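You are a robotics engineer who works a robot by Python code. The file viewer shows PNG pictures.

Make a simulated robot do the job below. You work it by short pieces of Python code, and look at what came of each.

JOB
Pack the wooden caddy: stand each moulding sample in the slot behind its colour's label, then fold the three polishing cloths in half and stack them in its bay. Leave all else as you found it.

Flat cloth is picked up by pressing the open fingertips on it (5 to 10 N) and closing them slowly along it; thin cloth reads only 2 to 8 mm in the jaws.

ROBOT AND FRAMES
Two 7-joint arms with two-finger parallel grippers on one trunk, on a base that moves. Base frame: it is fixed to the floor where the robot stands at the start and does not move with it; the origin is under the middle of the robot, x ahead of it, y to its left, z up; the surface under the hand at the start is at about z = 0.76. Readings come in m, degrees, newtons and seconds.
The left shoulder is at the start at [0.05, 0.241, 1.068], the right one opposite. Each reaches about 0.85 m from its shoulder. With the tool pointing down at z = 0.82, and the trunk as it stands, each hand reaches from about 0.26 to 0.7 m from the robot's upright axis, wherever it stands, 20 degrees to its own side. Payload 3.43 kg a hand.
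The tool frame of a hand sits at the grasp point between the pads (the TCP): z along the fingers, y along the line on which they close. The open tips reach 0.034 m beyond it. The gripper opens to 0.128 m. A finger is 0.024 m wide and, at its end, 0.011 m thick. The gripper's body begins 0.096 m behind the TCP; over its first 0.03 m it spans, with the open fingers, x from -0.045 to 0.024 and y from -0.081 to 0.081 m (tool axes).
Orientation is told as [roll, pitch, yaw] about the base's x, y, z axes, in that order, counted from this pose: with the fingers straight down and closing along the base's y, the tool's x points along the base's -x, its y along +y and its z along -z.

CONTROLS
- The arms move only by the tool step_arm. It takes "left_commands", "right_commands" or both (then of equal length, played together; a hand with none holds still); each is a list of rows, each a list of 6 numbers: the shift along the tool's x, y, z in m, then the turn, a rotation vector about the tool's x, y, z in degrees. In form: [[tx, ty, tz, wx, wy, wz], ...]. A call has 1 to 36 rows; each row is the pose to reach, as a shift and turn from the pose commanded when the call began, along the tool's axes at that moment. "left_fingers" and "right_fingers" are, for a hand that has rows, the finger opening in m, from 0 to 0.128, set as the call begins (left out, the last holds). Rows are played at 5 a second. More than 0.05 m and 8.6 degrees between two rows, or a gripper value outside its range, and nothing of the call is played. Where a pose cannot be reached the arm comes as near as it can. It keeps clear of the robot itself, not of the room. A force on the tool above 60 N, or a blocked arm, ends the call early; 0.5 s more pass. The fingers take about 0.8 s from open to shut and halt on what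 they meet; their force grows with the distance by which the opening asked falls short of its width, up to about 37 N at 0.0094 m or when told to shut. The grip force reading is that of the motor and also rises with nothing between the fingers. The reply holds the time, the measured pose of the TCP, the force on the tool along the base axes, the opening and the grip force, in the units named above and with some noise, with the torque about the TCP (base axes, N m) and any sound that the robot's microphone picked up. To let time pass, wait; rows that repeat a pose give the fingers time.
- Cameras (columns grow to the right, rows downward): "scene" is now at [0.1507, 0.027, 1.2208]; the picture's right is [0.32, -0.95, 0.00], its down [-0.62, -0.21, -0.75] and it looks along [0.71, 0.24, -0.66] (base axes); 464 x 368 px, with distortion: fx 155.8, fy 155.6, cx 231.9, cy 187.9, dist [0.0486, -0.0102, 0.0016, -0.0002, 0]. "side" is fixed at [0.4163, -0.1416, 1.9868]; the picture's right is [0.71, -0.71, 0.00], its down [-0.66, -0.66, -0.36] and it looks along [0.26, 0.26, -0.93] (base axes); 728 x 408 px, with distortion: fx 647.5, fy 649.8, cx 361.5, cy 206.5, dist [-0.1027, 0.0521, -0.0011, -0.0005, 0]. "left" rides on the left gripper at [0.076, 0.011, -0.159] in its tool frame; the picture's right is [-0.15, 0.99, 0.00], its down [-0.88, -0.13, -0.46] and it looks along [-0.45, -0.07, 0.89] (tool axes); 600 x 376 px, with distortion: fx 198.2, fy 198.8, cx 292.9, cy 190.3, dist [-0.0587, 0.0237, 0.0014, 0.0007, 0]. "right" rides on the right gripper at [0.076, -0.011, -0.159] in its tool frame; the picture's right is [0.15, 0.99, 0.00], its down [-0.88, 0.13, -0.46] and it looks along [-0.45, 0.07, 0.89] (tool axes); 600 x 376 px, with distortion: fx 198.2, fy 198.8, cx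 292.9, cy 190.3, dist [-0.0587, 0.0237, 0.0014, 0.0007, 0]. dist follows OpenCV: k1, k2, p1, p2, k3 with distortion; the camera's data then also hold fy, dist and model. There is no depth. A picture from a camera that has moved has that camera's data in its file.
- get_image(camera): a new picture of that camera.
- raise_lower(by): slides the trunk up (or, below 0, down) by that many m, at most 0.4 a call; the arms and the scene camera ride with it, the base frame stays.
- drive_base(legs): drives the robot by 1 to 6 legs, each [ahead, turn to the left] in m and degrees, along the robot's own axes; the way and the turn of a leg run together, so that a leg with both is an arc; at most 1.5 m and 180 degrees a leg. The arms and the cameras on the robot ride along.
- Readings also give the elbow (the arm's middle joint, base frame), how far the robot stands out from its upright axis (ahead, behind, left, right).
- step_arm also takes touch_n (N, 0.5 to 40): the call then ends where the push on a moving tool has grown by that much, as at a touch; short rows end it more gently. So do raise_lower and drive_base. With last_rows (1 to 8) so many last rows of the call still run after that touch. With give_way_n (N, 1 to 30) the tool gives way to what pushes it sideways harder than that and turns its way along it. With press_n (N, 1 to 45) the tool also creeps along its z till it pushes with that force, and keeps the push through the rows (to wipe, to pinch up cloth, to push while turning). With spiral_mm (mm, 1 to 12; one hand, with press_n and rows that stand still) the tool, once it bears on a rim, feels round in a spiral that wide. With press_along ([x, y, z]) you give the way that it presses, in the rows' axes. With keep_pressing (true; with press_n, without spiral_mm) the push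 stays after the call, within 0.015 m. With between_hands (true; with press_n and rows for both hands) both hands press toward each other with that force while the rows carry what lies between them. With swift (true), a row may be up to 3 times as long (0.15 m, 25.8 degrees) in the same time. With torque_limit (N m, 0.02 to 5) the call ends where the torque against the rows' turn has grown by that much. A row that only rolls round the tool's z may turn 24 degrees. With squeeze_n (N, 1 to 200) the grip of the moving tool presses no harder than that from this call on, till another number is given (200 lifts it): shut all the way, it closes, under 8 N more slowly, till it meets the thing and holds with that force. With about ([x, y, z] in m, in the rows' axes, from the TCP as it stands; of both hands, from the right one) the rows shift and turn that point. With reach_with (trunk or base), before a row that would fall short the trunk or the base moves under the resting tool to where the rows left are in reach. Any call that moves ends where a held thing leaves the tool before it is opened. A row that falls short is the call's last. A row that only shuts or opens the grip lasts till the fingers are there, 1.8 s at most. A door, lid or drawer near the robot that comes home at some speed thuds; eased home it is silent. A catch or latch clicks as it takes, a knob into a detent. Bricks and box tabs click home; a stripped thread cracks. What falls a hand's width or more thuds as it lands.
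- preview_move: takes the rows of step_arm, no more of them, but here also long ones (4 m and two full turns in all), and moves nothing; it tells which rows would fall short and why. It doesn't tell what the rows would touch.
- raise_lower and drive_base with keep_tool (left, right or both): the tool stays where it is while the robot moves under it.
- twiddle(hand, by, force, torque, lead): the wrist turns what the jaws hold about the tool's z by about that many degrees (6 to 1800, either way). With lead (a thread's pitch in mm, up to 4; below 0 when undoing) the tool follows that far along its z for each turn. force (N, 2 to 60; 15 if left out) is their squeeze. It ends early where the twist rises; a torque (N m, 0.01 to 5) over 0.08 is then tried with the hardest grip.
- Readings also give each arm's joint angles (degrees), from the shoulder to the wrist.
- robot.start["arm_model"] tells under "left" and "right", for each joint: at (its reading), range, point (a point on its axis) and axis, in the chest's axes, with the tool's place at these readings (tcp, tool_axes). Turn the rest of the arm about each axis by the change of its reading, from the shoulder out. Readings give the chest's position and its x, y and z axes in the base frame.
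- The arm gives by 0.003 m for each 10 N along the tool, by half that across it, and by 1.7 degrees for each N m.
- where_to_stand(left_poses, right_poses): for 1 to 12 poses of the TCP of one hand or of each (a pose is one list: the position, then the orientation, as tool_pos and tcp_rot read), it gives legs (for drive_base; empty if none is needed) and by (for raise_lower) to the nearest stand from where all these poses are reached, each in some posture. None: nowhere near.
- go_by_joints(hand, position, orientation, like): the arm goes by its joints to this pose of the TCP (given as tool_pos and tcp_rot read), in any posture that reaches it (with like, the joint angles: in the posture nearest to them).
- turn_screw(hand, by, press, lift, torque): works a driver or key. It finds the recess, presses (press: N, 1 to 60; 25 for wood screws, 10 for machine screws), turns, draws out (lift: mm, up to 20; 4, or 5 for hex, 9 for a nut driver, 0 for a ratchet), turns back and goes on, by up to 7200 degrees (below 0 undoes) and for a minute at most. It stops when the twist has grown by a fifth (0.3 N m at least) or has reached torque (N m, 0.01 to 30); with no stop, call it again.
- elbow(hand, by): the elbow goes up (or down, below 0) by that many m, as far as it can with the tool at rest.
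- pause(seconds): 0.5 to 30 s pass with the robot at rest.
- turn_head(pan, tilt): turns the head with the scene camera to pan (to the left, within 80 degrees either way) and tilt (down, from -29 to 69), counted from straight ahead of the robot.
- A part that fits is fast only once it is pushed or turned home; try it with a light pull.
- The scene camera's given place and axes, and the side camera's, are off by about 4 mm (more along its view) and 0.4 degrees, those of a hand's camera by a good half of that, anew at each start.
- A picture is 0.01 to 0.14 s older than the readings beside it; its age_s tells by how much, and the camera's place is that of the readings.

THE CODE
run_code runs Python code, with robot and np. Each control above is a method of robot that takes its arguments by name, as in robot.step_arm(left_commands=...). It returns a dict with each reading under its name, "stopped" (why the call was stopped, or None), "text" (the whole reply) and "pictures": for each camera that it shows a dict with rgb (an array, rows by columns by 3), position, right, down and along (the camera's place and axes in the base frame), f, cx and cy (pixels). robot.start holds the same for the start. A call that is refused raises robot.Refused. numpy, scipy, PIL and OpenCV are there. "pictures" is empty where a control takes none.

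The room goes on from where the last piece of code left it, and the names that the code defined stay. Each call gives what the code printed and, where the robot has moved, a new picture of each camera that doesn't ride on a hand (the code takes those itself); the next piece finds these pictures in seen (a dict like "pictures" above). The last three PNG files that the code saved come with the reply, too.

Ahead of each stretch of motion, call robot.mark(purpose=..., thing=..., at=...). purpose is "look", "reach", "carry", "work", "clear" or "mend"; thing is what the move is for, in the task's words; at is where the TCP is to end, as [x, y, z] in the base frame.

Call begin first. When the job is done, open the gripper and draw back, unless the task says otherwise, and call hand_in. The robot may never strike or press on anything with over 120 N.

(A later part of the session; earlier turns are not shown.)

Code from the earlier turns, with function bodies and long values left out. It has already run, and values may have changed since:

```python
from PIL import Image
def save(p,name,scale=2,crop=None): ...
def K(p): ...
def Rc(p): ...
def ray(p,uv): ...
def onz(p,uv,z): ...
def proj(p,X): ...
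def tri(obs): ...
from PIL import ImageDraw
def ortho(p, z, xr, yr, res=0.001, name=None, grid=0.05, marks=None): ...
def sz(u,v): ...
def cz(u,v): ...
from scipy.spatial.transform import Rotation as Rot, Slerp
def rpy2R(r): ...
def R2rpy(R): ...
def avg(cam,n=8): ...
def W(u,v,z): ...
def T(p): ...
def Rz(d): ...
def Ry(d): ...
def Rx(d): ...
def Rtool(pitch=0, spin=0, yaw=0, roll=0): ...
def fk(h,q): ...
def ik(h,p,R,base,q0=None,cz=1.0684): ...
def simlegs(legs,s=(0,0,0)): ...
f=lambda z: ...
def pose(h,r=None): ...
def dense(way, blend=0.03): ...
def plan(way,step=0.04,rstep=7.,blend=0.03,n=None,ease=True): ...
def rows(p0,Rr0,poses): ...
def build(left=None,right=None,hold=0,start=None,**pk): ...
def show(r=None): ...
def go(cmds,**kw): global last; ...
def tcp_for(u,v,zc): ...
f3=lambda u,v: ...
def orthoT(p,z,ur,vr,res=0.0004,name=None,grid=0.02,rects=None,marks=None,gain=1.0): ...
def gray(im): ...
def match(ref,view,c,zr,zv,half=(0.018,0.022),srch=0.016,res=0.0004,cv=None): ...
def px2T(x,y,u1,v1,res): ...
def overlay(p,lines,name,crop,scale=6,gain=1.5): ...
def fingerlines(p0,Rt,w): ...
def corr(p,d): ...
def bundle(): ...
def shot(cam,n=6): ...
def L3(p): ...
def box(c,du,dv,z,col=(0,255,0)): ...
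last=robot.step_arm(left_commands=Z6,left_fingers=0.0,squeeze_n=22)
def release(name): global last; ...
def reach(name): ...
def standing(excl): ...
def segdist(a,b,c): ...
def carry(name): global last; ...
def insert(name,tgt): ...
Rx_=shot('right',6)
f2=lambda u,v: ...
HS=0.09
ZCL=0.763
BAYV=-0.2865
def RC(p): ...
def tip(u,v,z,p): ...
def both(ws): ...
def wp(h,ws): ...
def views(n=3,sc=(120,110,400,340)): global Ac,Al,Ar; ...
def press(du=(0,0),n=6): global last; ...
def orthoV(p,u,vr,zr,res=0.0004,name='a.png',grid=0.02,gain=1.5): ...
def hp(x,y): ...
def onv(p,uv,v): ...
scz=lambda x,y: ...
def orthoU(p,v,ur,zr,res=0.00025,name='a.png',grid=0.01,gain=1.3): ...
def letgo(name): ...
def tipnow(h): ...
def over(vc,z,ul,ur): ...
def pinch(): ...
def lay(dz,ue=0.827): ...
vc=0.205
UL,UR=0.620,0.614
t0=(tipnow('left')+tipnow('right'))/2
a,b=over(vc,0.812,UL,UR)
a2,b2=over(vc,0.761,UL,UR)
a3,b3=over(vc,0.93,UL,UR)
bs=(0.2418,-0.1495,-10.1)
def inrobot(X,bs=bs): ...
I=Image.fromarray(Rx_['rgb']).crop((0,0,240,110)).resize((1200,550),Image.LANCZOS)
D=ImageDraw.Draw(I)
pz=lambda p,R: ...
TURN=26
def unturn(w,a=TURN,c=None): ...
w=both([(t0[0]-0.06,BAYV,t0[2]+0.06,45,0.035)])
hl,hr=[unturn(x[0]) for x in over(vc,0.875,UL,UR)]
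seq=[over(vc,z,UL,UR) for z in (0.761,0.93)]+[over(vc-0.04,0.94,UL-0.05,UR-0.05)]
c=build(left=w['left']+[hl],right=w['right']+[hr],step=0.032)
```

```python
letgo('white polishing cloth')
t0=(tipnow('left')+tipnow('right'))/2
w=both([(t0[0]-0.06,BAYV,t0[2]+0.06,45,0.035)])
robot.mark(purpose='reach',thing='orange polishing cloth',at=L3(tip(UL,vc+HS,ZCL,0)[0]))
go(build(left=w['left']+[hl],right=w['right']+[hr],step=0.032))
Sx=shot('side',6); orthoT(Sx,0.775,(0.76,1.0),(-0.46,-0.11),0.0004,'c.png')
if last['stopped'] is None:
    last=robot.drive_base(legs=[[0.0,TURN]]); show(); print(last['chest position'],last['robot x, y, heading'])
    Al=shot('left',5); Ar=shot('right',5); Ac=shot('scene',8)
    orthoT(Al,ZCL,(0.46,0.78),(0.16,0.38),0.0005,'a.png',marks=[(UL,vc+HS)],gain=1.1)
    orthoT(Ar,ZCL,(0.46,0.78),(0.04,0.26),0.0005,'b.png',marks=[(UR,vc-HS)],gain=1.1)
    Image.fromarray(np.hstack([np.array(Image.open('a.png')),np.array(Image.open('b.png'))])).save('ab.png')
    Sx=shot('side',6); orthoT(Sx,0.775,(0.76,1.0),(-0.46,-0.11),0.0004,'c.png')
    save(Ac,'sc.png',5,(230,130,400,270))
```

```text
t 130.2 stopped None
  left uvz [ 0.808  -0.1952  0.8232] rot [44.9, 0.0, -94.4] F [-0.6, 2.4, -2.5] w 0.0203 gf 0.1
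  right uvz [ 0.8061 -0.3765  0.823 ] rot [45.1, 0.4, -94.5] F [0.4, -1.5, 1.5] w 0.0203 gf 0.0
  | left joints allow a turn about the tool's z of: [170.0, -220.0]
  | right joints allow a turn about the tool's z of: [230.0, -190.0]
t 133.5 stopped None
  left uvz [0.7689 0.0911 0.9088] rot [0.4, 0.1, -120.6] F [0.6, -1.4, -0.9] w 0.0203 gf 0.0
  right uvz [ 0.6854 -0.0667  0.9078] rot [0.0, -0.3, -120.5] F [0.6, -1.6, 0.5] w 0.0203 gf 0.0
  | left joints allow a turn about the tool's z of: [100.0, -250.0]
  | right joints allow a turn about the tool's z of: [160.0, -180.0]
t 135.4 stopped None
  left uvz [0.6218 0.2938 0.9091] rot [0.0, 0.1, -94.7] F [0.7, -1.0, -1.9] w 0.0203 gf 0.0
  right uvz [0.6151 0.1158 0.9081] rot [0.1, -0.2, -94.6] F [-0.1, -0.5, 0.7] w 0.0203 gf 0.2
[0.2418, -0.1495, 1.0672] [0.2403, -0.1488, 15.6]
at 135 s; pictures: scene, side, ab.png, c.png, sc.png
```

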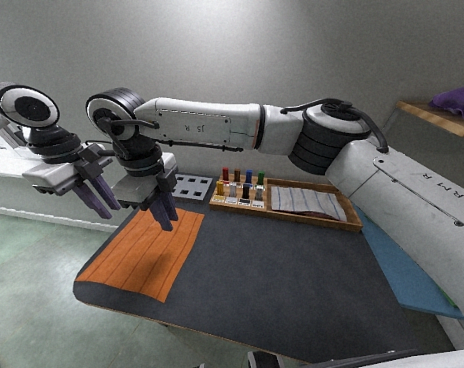

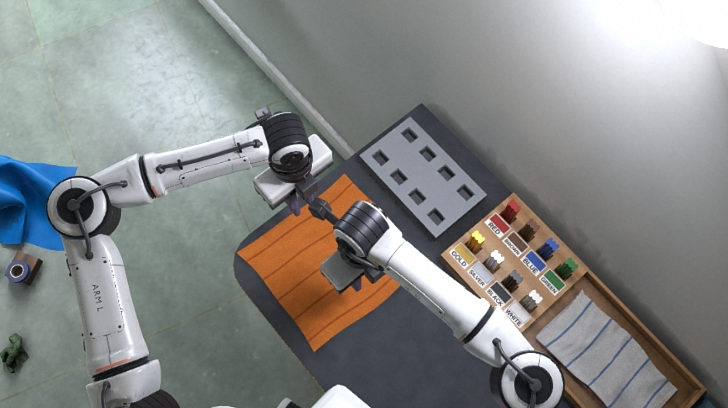

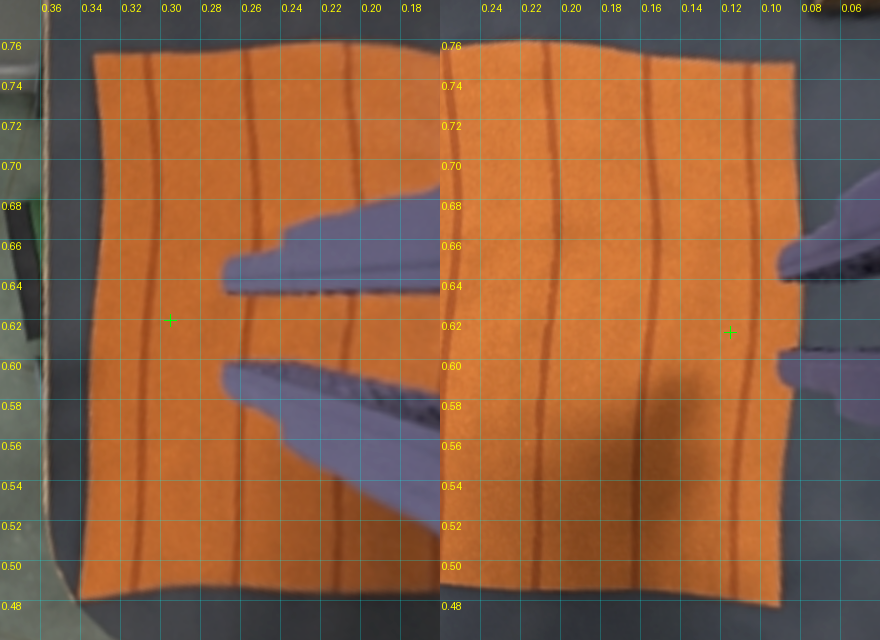

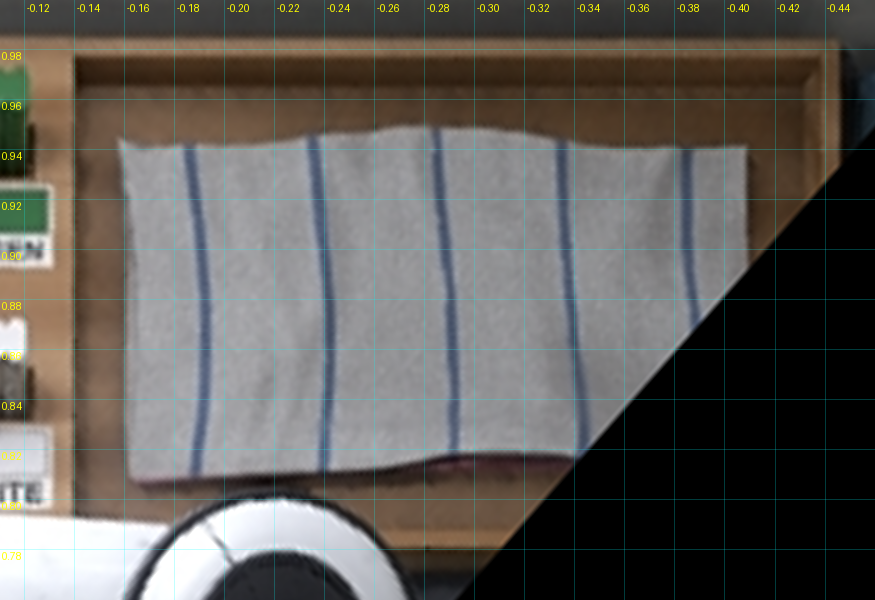

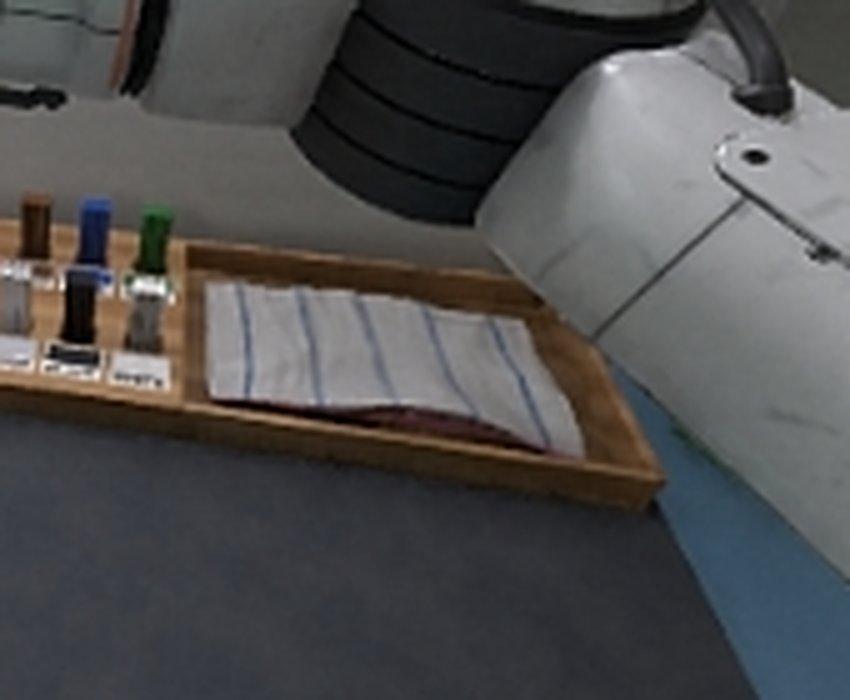

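```python
vc=0.207; UL,UR=0.620,0.615
a,b=over(vc,ZCL+0.003,UL,UR); a0,b0=over(vc,0.80,UL,UR)
go(build(left=a0+a,right=b0+b,step=0.025),left_fingers=0.05,right_fingers=0.05)
robot.mark(purpose='work',thing='orange polishing cloth',at=L3(tip(UL,vc+HS,ZCL,0)[0]))
press(n=5); pinch(); views(sc=(50,130,290,330))
```

```text
t 137.0 stopped None
  left uvz [0.62   0.2973 0.7997] rot [0.0, 0.2, -94.6] F [-0.7, 1.0, -1.9] w 0.0503 gf 0.0
  right uvz [0.6146 0.1169 0.8   ] rot [0.1, -0.2, -94.6] F [0.0, 1.1, 0.8] w 0.0503 gf 0.1
  | left joints allow a turn about the tool's z of: [100.0, -240.0]
  | right joints allow a turn about the tool's z of: [160.0, -180.0]
t 138.1 stopped None
  left uvz [0.6202 0.297  0.7952] rot [-0.1, 0.3, -94.6] F [-0.7, 0.4, 7.7] w 0.0503 gf 0.3
  right uvz [0.6143 0.1166 0.7953] rot [0.1, -0.2, -94.6] F [1.4, -1.2, 8.1] w 0.0503 gf 0.2
  | left joints allow a turn about the tool's z of: [100.0, -240.0]
  | right joints allow a turn about the tool's z of: [160.0, -180.0]
t 141.6 stopped None
  left uvz [0.6214 0.2964 0.7953] rot [0.4, 0.0, -94.8] F [1.3, -0.9, 5.9] w 0.0022 gf 18.9
  right uvz [0.6148 0.1175 0.7953] rot [0.1, 0.1, -94.3] F [0.6, -1.0, 8.2] w 0.0022 gf 18.7
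  | left joints allow a turn about the tool's z of: [100.0, -240.0]
  | right joints allow a turn about the tool's z of: [160.0, -180.0]
at 142 s; pictures: scene, side, hands.png, sc.png
```

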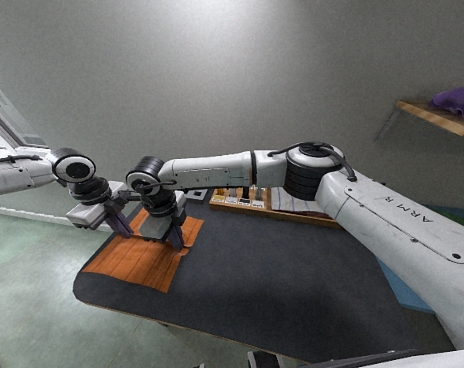

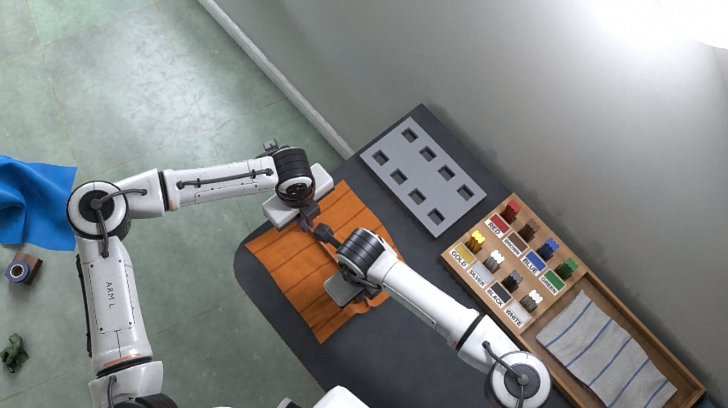

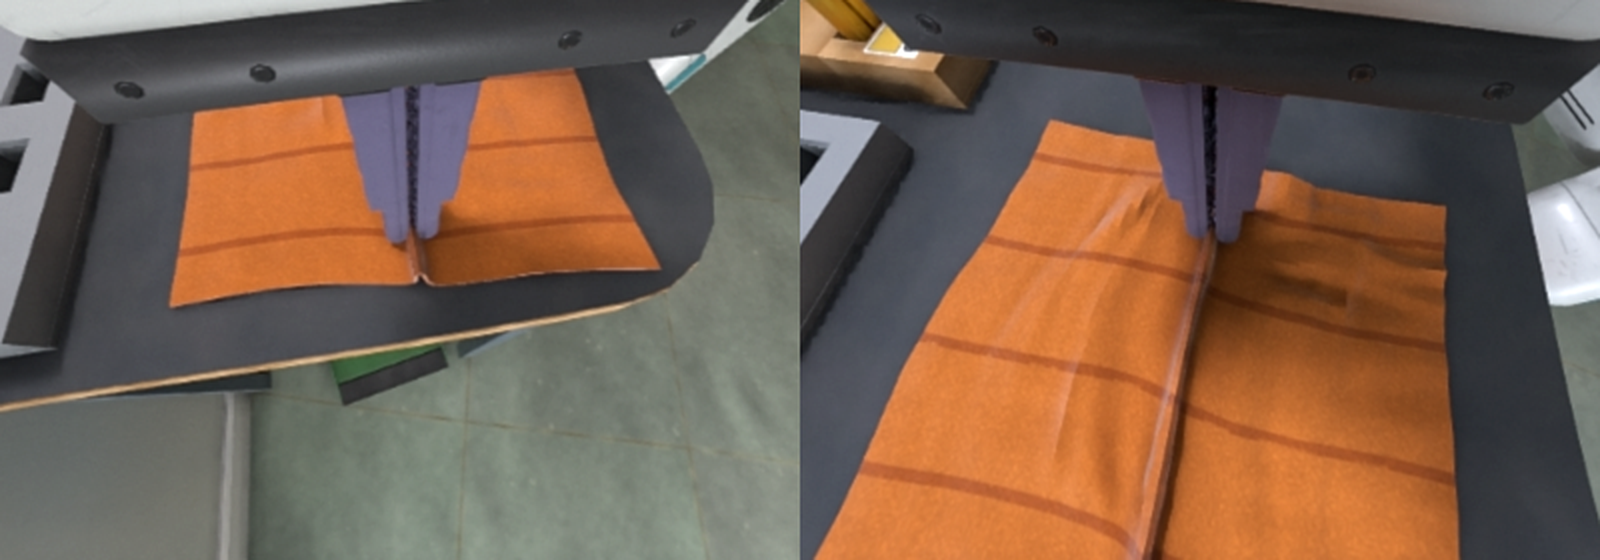

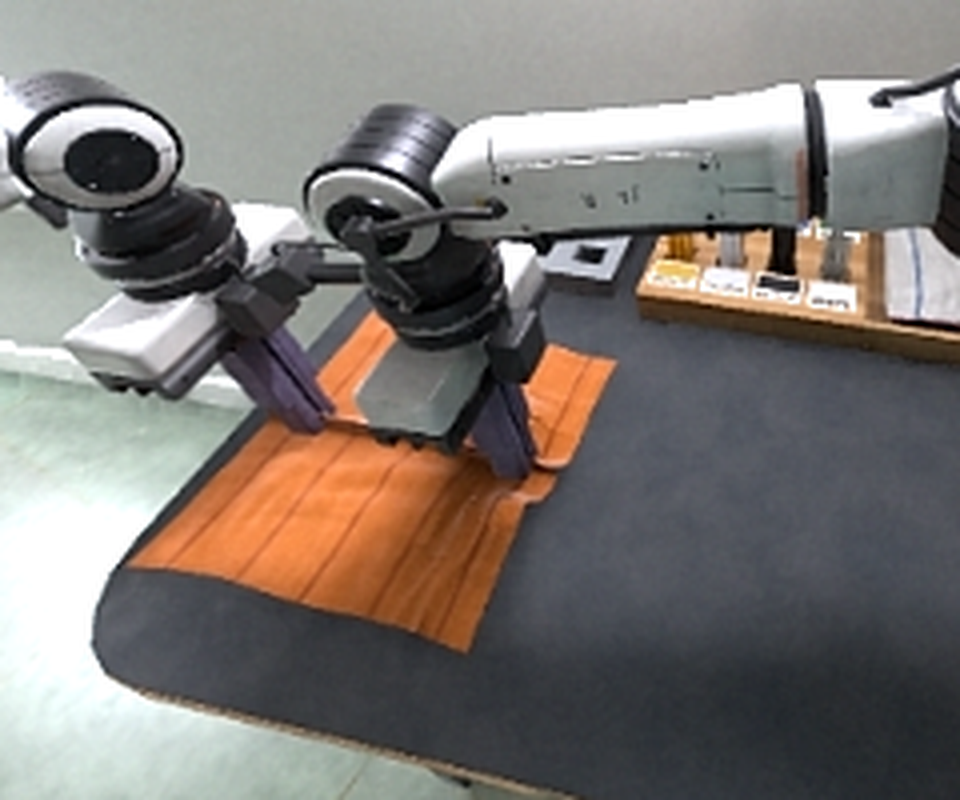

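```python
Al=shot('left',6); Ar=shot('right',6); Sx=shot('side',6); Ac=shot('scene',10)
orthoT(Al,ZCL,(0.46,0.78),(0.16,0.38),0.0005,'a.png',marks=[(UL,vc+HS)],gain=1.1)
orthoT(Ar,ZCL,(0.46,0.78),(0.04,0.26),0.0005,'b.png',marks=[(UR,vc-HS)],gain=1.1)
Image.fromarray(np.hstack([np.array(Image.open('a.png')),np.array(Image.open('b.png'))])).save('ab.png')
orthoT(Ac,ZCL,(0.46,0.78),(0.04,0.38),0.0005,'c.png',gain=1.3)
orthoT(Sx,ZCL,(0.46,0.78),(0.04,0.38),0.0005,'d.png',gain=1.1)
```

```text
at 142 s; pictures: ab.png, c.png, d.png
```

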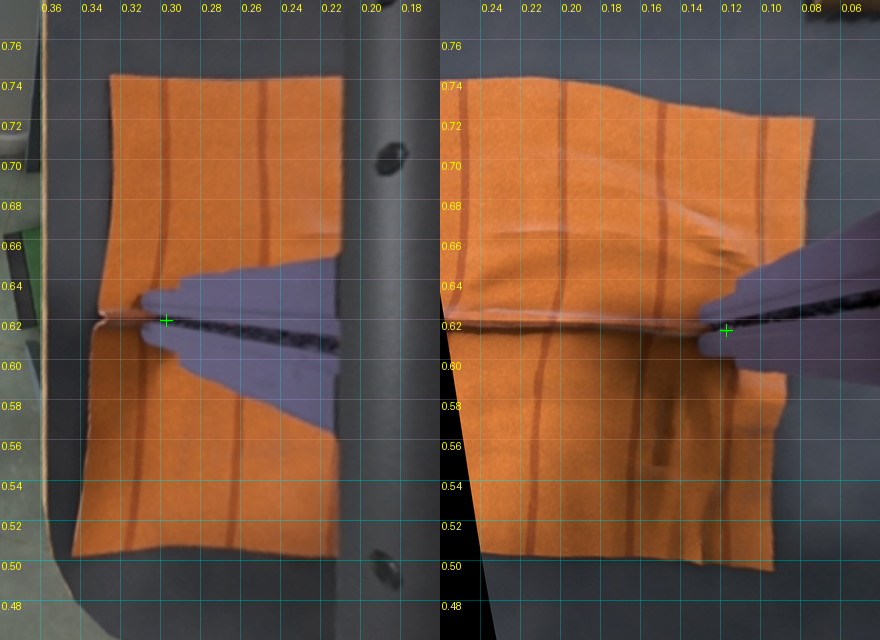

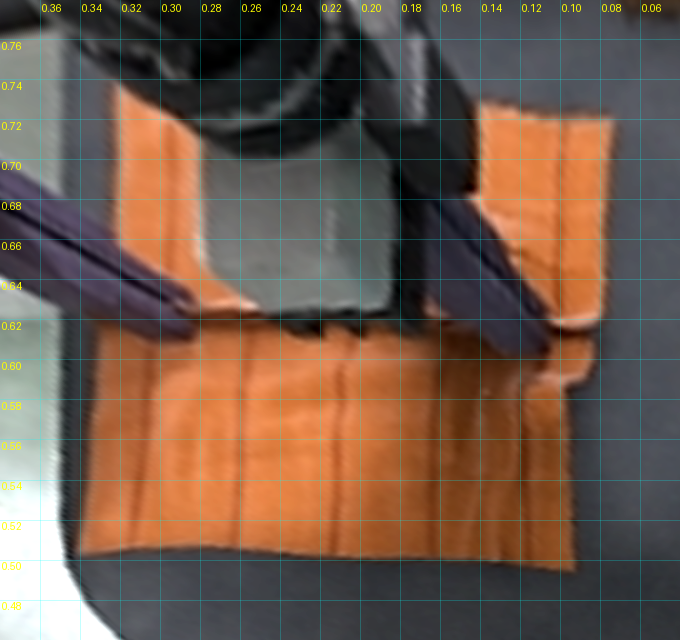

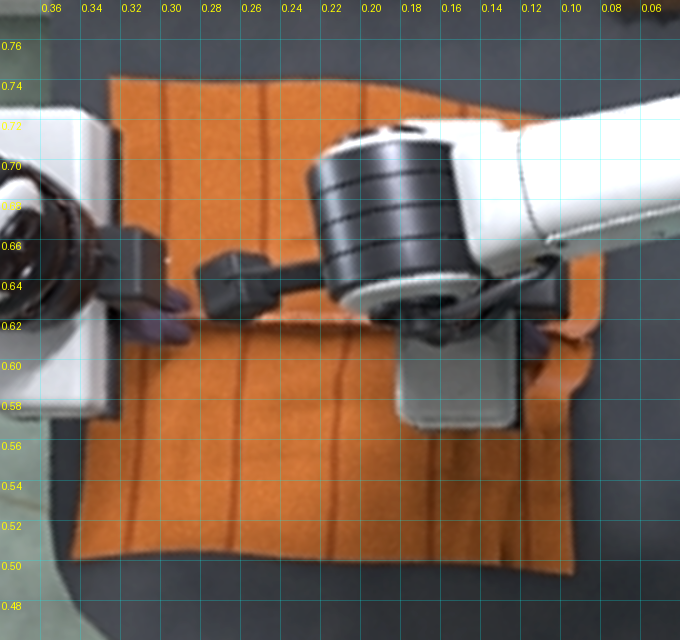

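```python
robot.mark(purpose='carry',thing='orange polishing cloth',at=L3(tip(0.826,BAYV+HS,0.80,45)[0]))
go(build(**both([(0.618,vc,0.925,0,0.035),(0.595,vc-0.02,0.94,0)]),step=0.023))
if last['stopped'] is None:
    last=robot.drive_base(legs=[[0.0,-TURN]]); show(); print(last['chest position'],last['robot x, y, heading'])
views(sc=(90,110,330,300))
```

```text
t 144.0 stopped None
  left uvz [0.5947 0.2771 0.9702] rot [-0.4, -0.1, -94.5] F [0.2, -2.3, -1.9] w 0.0022 gf 19.5
  right uvz [0.5951 0.0971 0.9709] rot [0.1, 0.0, -94.9] F [1.4, 2.1, 0.4] w 0.0022 gf 18.6
  | left joints allow a turn about the tool's z of: [110.0, -250.0]
  | right joints allow a turn about the tool's z of: [160.0, -180.0]
t 146.0 stopped None
  left uvz [0.7364 0.0902 0.9699] rot [-0.4, -0.1, -119.9] F [0.4, -2.7, -1.2] w 0.0022 gf 19.6
  right uvz [ 0.6598 -0.0725  0.9708] rot [0.1, -0.1, -120.4] F [1.7, 0.2, 1.0] w 0.0022 gf 18.8
[0.2419, -0.1497, 1.0664] [0.2446, -0.1483, -9.6]
at 147 s; pictures: scene, side, hands.png, sc.png
```

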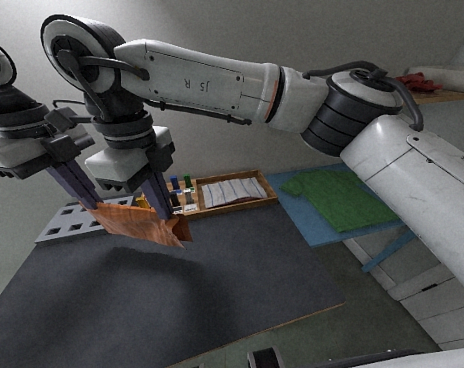

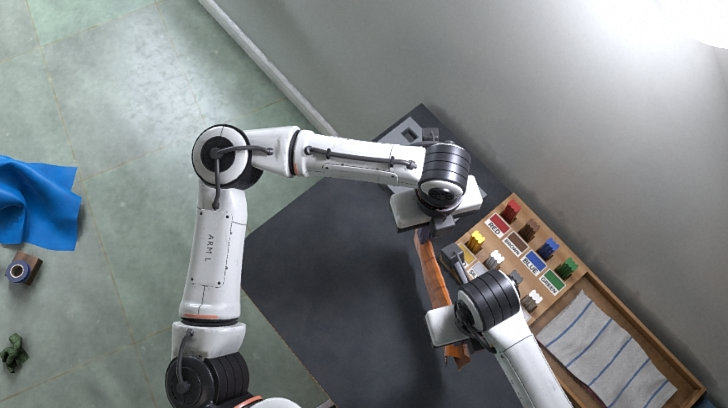

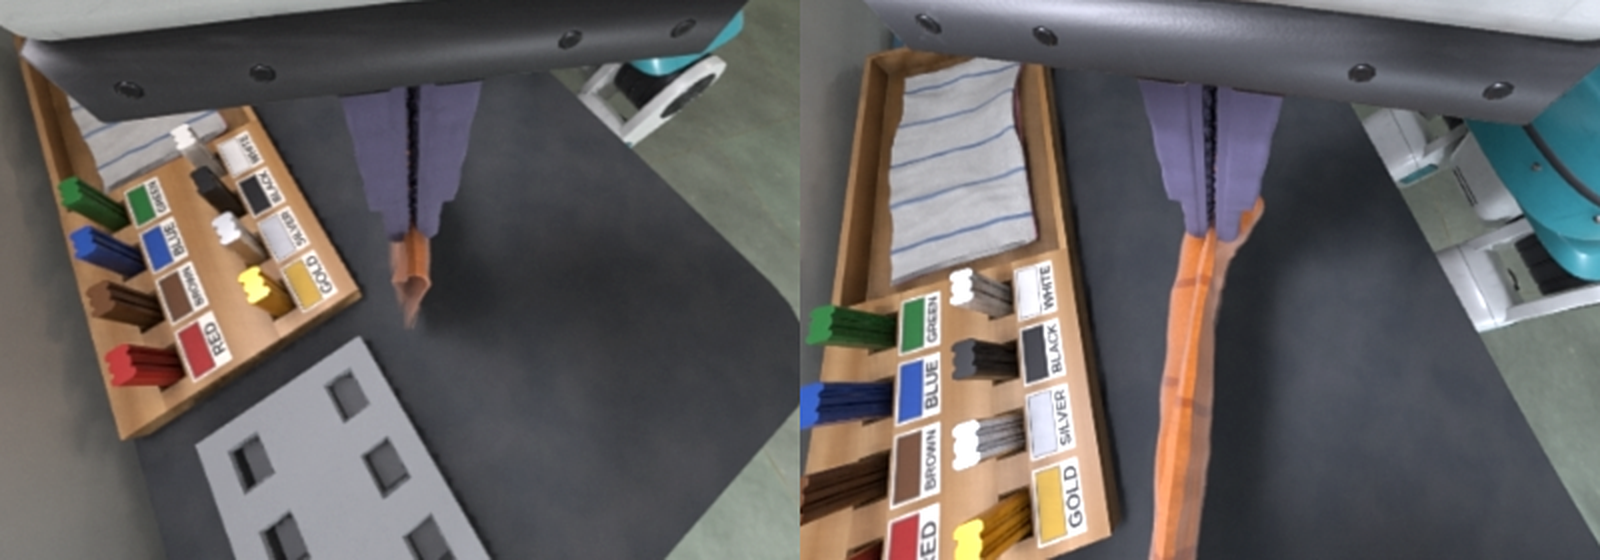

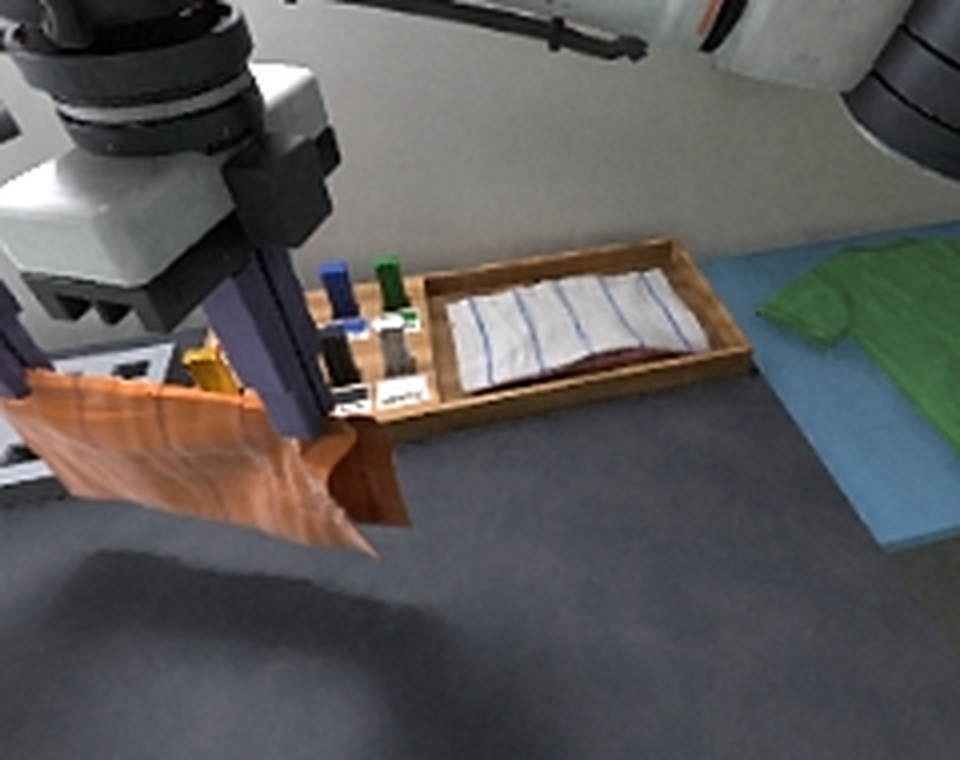

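```python
Sx=shot('side',6); Ac=shot('scene',10); Ar=shot('right',4)
def sT(x,y): return proj(Sx,W(1.0-y*0.0004,-0.11-x*0.0004,0.775))[0]
scq=lambda x,y:(90+(x+.5)/4-.5,110+(y+.5)/4-.5)
for n,a_,b_ in [('s1',(196,476),(492,384)),('s2',(325,470),(543,372)),('s3',(455,453),(591,353)),('s4',(585,453),(641,347)),('far3',(436,127),(556,282)),('far1',(190,145),(470,299))]:
    X,e=tri([(Sx,sT(*a_)),(Ac,scq(*b_))]); print(n,T(X),np.round(e,4))
def pair(ws,step=0.023,hs=HS,**k):
    pl_,Rl=pose('left'); pr_,Rr_=pose('right')
    tl=pl_+0.034*Rl[:,2]; tr=pr_+0.034*Rr_[:,2]; Rm=Rot.from_matrix([Rl,Rr_]).mean().as_matrix(); cm=(tl+tr)/2
    el=tl-(cm+hs*Rm[:,0]); er=tr-(cm-hs*Rm[:,0])
    ps=plan([(cm,Rm)]+[(W(*w[:3]),RC(w[3]))+tuple(w[4:]) for w in ws],step=step,**k); n=len(ps)
    Ls=[(p+hs*R[:,0]-0.034*R[:,2]+el*(1-(i+1)/n),R) for i,(p,R) in enumerate(ps)]
    Rs=[(p-hs*R[:,0]-0.034*R[:,2]+er*(1-(i+1)/n),R) for i,(p,R) in enumerate(ps)]
    return dict(left_commands=rows(pl_,Rl,Ls),right_commands=rows(pr_,Rr_,Rs))
c=pair([(0.715,BAYV,0.948,18,0.07),(0.895,BAYV,0.946,41,0.04),(0.942,BAYV,0.928,45)])
pv=robot.preview_move(**c)['text']; print(len(c['left_commands']),pv)
if pv.startswith('every'):
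    go(c); print(last['right_elbow'],last['left_elbow'])
    views(sc=(150,80,360,260))
```

```text
s1 [ 0.8089 -0.188   0.7771] [0.0002 0.0002]
s2 [ 0.8112 -0.2387  0.7775] [0.0009 0.0009]
s3 [ 0.8153 -0.2886  0.7867] [0.0016 0.0016]
s4 [ 0.818  -0.3416  0.779 ] [0.0016 0.0016]
far3 [ 0.9505 -0.2848  0.7719] [0. 0.]
far1 [ 0.9421 -0.1856  0.7745] [0.0004 0.0004]
24 every row is in reach
t 152.3 stopped None
  left uvz [ 0.9177 -0.197   0.9518] rot [45.1, 0.1, -94.6] F [-0.8, 1.1, -3.2] w 0.0022 gf 18.9
  right uvz [ 0.9184 -0.3765  0.9514] rot [44.8, 0.2, -94.4] F [0.6, 0.5, 1.3] w 0.0022 gf 18.6
  | left joints allow a turn about the tool's z of: [160.0, -220.0]
  | right joints allow a turn about the tool's z of: [240.0, -140.0]
[0.476, -0.609, 1.0791] [0.614, 0.013, 1.178]
at 153 s; pictures: scene, side, hands.png, sc.png
```

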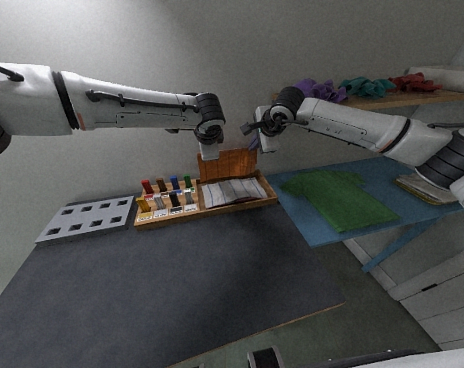

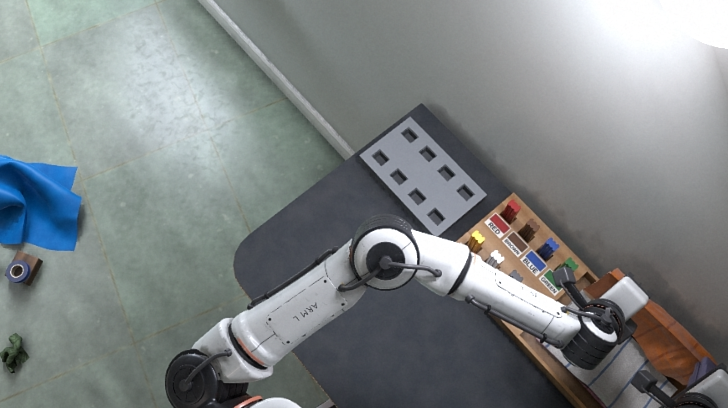

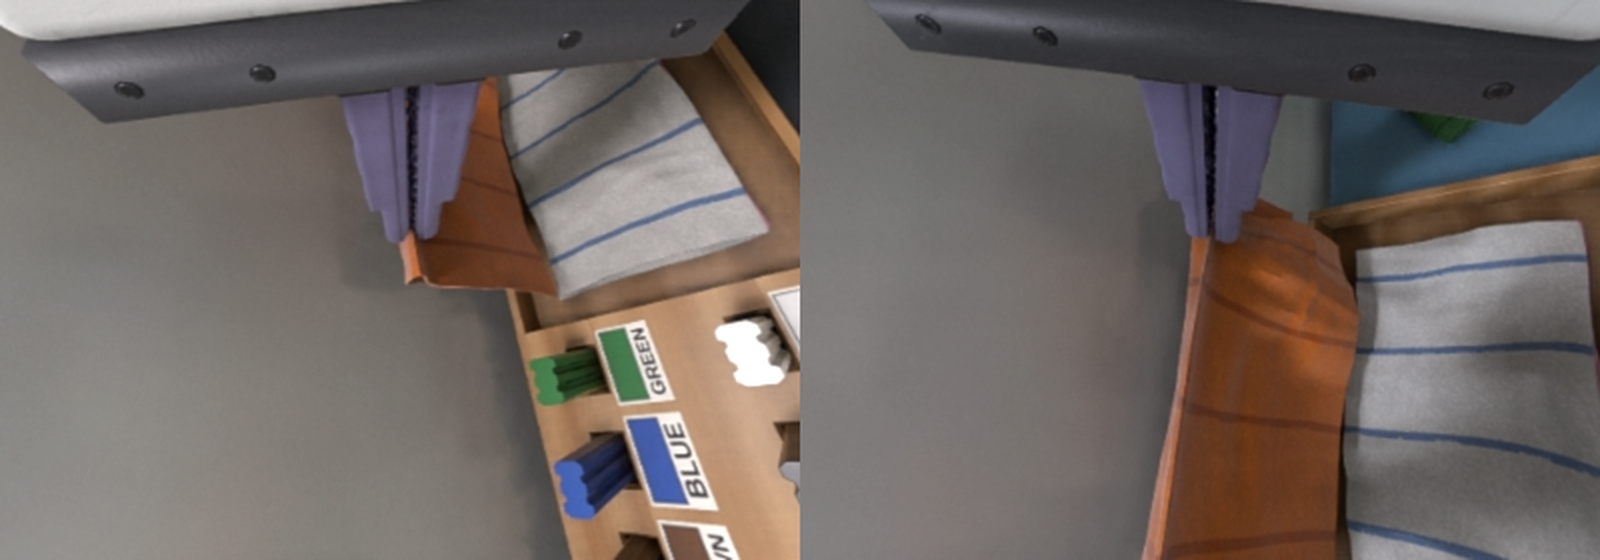

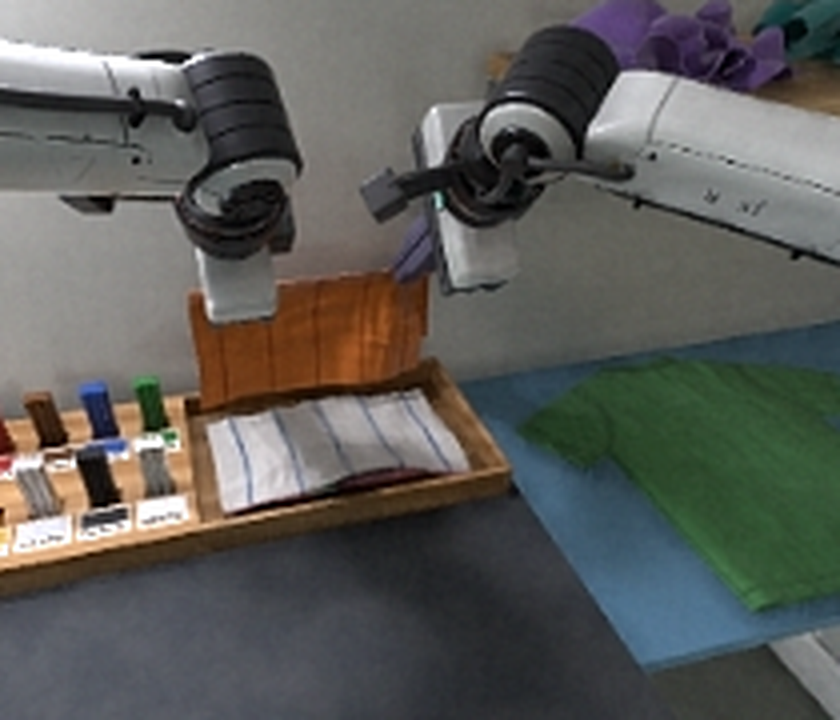

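```python
Sx=shot('side',3); save(np.clip(Sx['rgb']*1.3,0,255).astype(np.uint8),'a.png',6,(560,240,728,408))
Ar=shot('right',3); save(np.clip(np.rot90(Ar['rgb'][0:220,170:340],2)*1.5,0,255).astype(np.uint8),'b.png',5)
for xy in [(1358,305),(1340,240),(1343,430),(1340,530)]: print(T(onz(Ar,hp(*xy),0.808)))
print(T(onz(Al,hp(557,295),0.808)))
```

```text
[ 0.9239 -0.3564  0.808 ]
[ 0.9376 -0.4028  0.808 ]
[ 0.9331 -0.2834  0.808 ]
[ 0.9339 -0.2355  0.808 ]
[ 0.9287 -0.1559  0.808 ]
at 154 s; pictures: a.png, b.png
```

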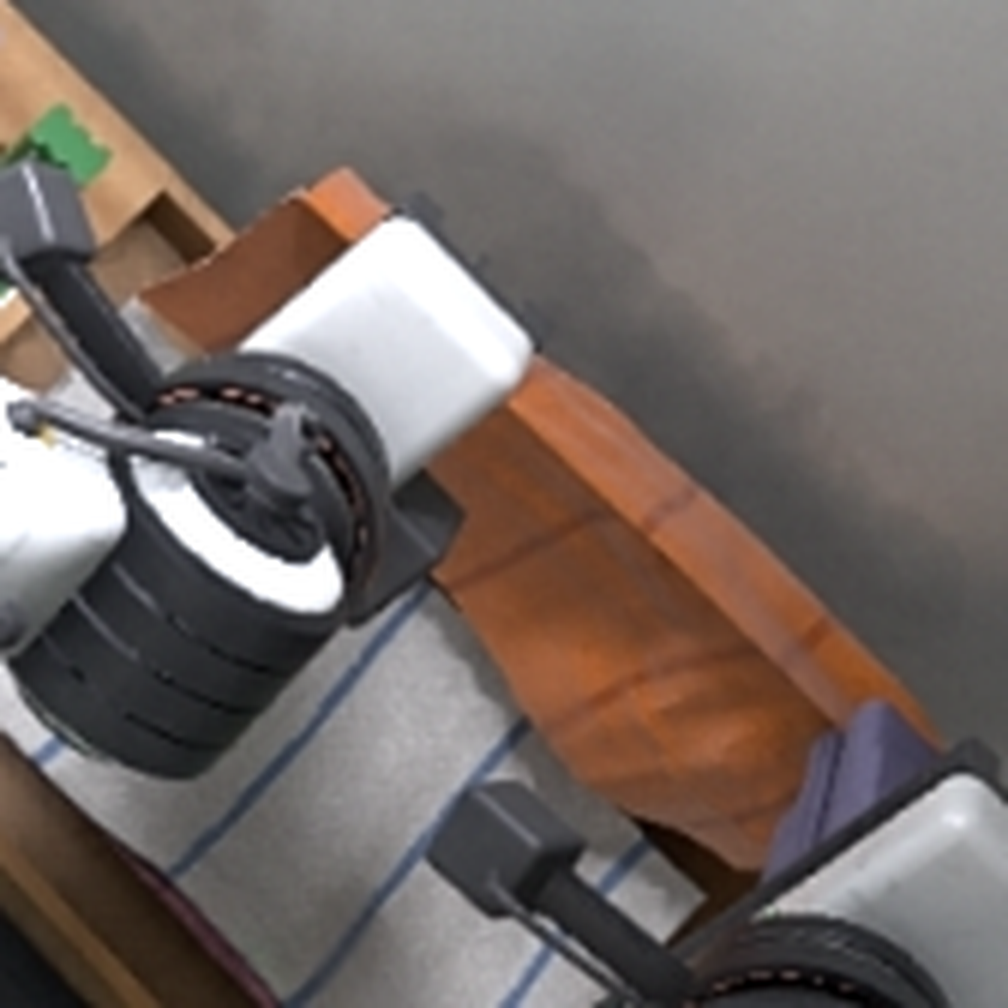

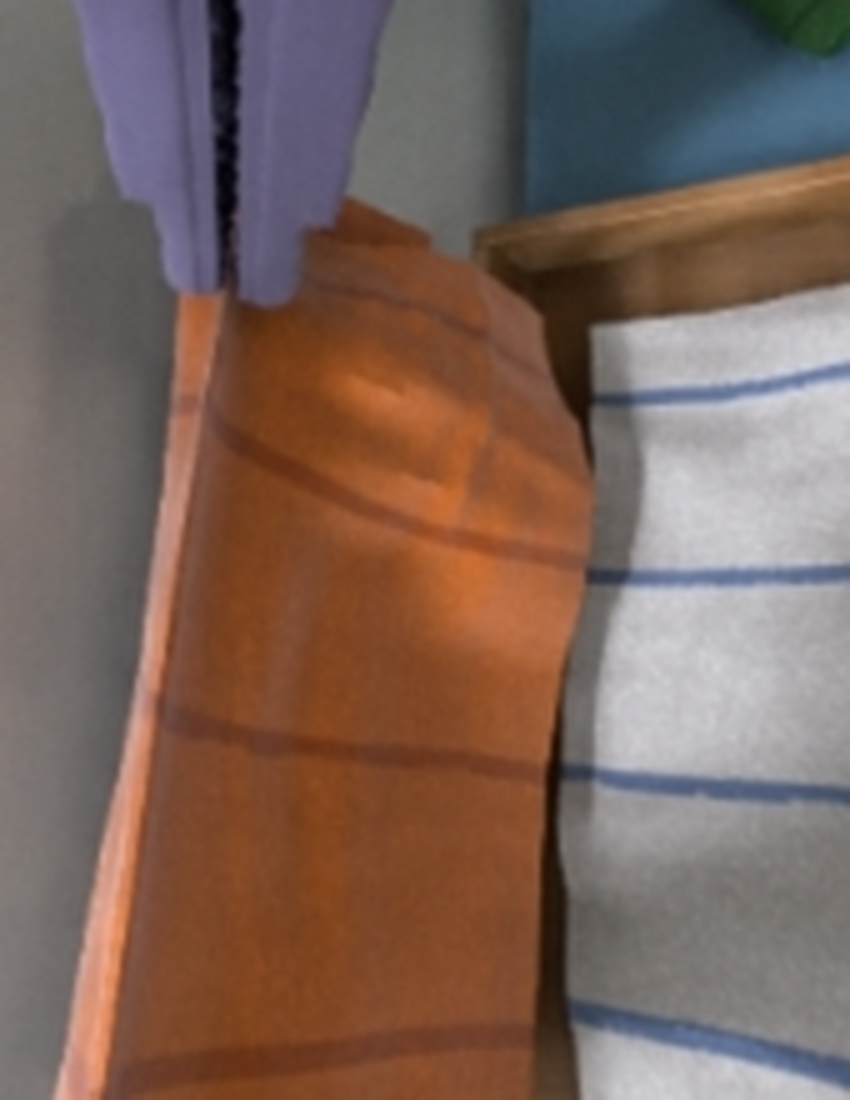

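```python
dz=0.008
go(build(**both([(0.951,BAYV,0.889+dz,45,0.012),(0.914,BAYV,0.870+dz,45,0.02),(0.865,BAYV,0.827+dz,45,0.02),(0.826,BAYV,0.791+dz,45)]),step=0.013))
views(sc=(150,100,330,250)); Sx=shot('side',6); orthoT(Sx,0.778,(0.76,1.0),(-0.46,-0.11),0.0004,'b.png')
```

```text
t 157.1 stopped None
  left uvz [ 0.8019 -0.1965  0.8235] rot [45.1, -0.4, -94.7] F [-0.4, 0.2, -2.9] w 0.0022 gf 19.2
  right uvz [ 0.8014 -0.3758  0.8229] rot [45.1, -0.2, -94.7] F [1.1, 2.8, 0.2] w 0.0022 gf 18.3
  | left joints allow a turn about the tool's z of: [130.0, -220.0]
  | right joints allow a turn about the tool's z of: [230.0, -190.0]
at 157 s; pictures: scene, side, hands.png, sc.png, b.png
```

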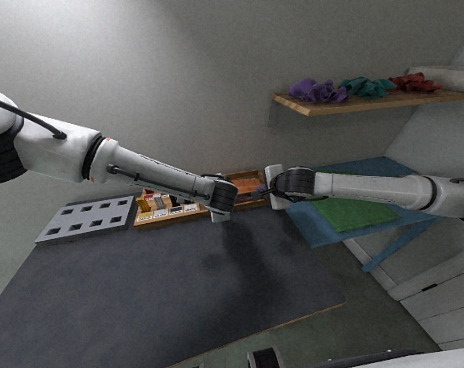

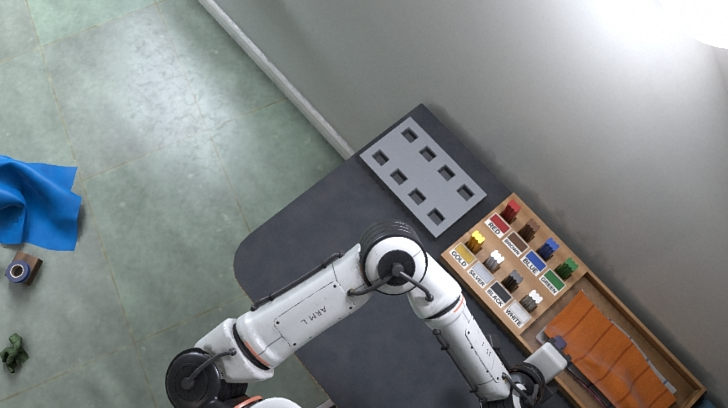

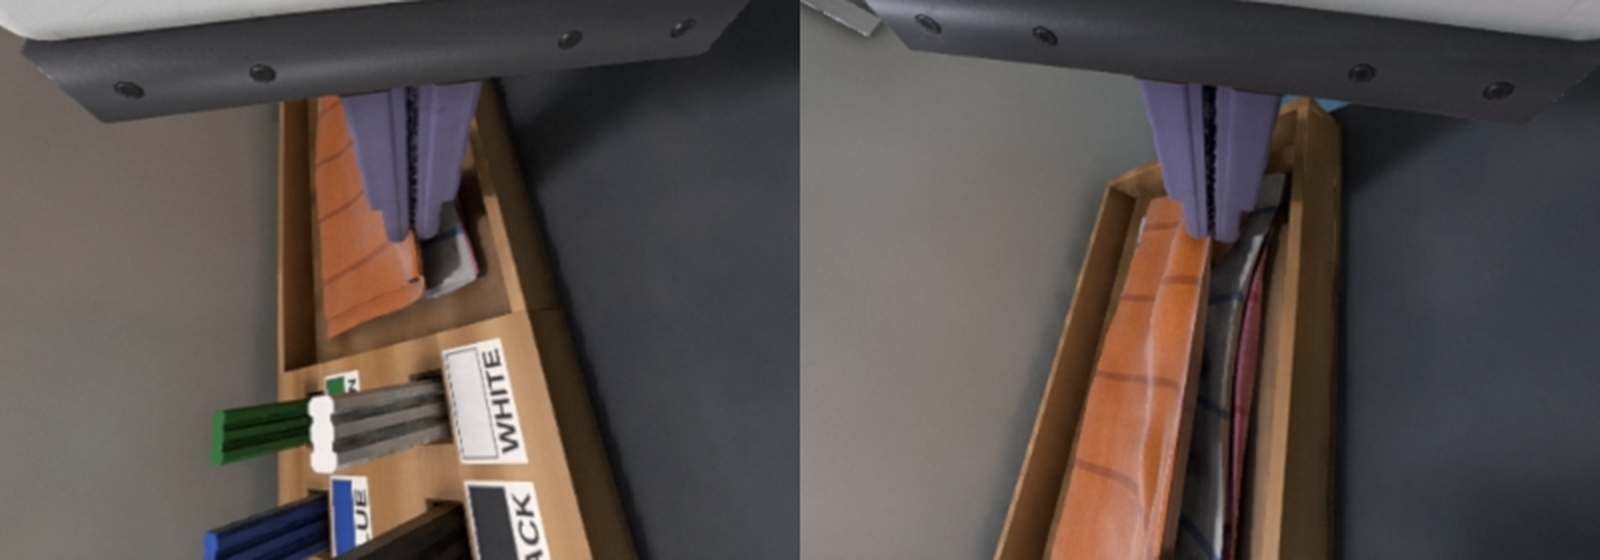

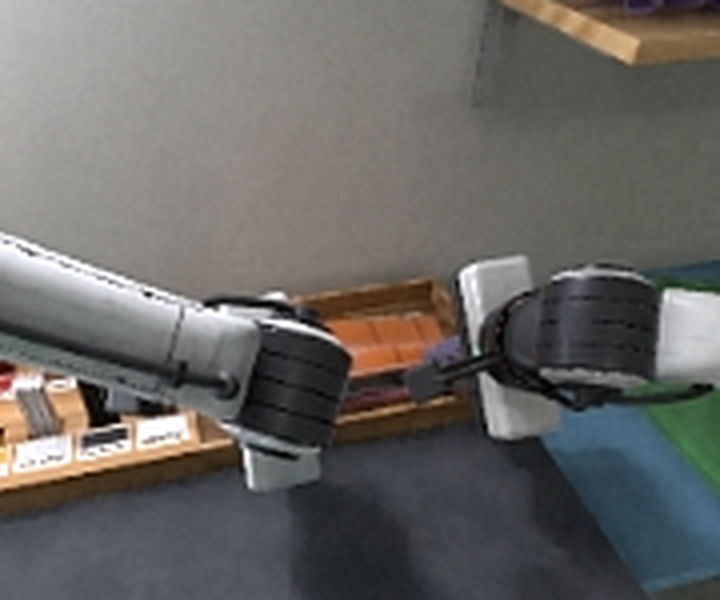

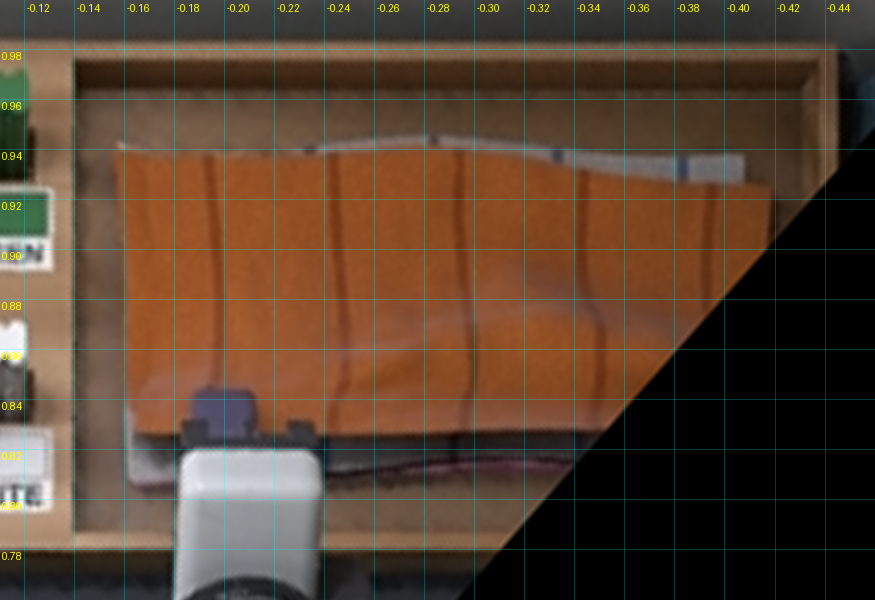

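```python
letgo('orange polishing cloth')
t0=(tipnow('left')+tipnow('right'))/2
robot.mark(purpose='clear',thing='orange polishing cloth',at=L3(tip(0.72,BAYV+HS,0.93,35)[0]))
go(build(**both([(t0[0]-0.06,BAYV,t0[2]+0.06,45,0.035),(0.72,BAYV,0.93,35)]),step=0.028))
Al=shot('left',5); Ar=shot('right',5); Ac=shot('scene',10); Sx=shot('side',8)
save(np.clip(np.hstack([np.rot90(Al['rgb'][:280,200:600],2),np.rot90(Ar['rgb'][:280,200:600],2)])*1.2,0,255).astype(np.uint8),'hands.png',2)
orthoT(Sx,0.778,(0.76,1.0),(-0.46,-0.11),0.0004,'b.png')
save(np.clip(Ac['rgb']*1.4,0,255).astype(np.uint8),'sc.png',7,(170,140,300,240))
```

```text
t 158.1 stopped None
  left uvz [ 0.8053 -0.1957  0.8272] rot [45.1, -0.3, -94.7] F [-1.2, 2.5, -2.8] w 0.0203 gf 0.0
  right uvz [ 0.8053 -0.3771  0.8271] rot [45.1, -0.2, -94.8] F [0.6, -0.9, -0.3] w 0.0203 gf 0.1
  | left joints allow a turn about the tool's z of: [130.0, -220.0]
  | right joints allow a turn about the tool's z of: [230.0, -190.0]
t 160.1 stopped None
  left uvz [ 0.7009 -0.1978  0.9579] rot [34.7, 0.0, -94.4] F [-1.1, 2.8, -1.5] w 0.0203 gf 0.1
  right uvz [ 0.6997 -0.3758  0.9573] rot [35.3, -0.1, -94.5] F [-0.6, -0.7, -0.6] w 0.0203 gf 0.0
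  | left joints allow a turn about the tool's z of: [180.0, -160.0]
  | right joints allow a turn about the tool's z of: [200.0, -150.0]
at 160 s; pictures: scene, side, hands.png, b.png, sc.png
```

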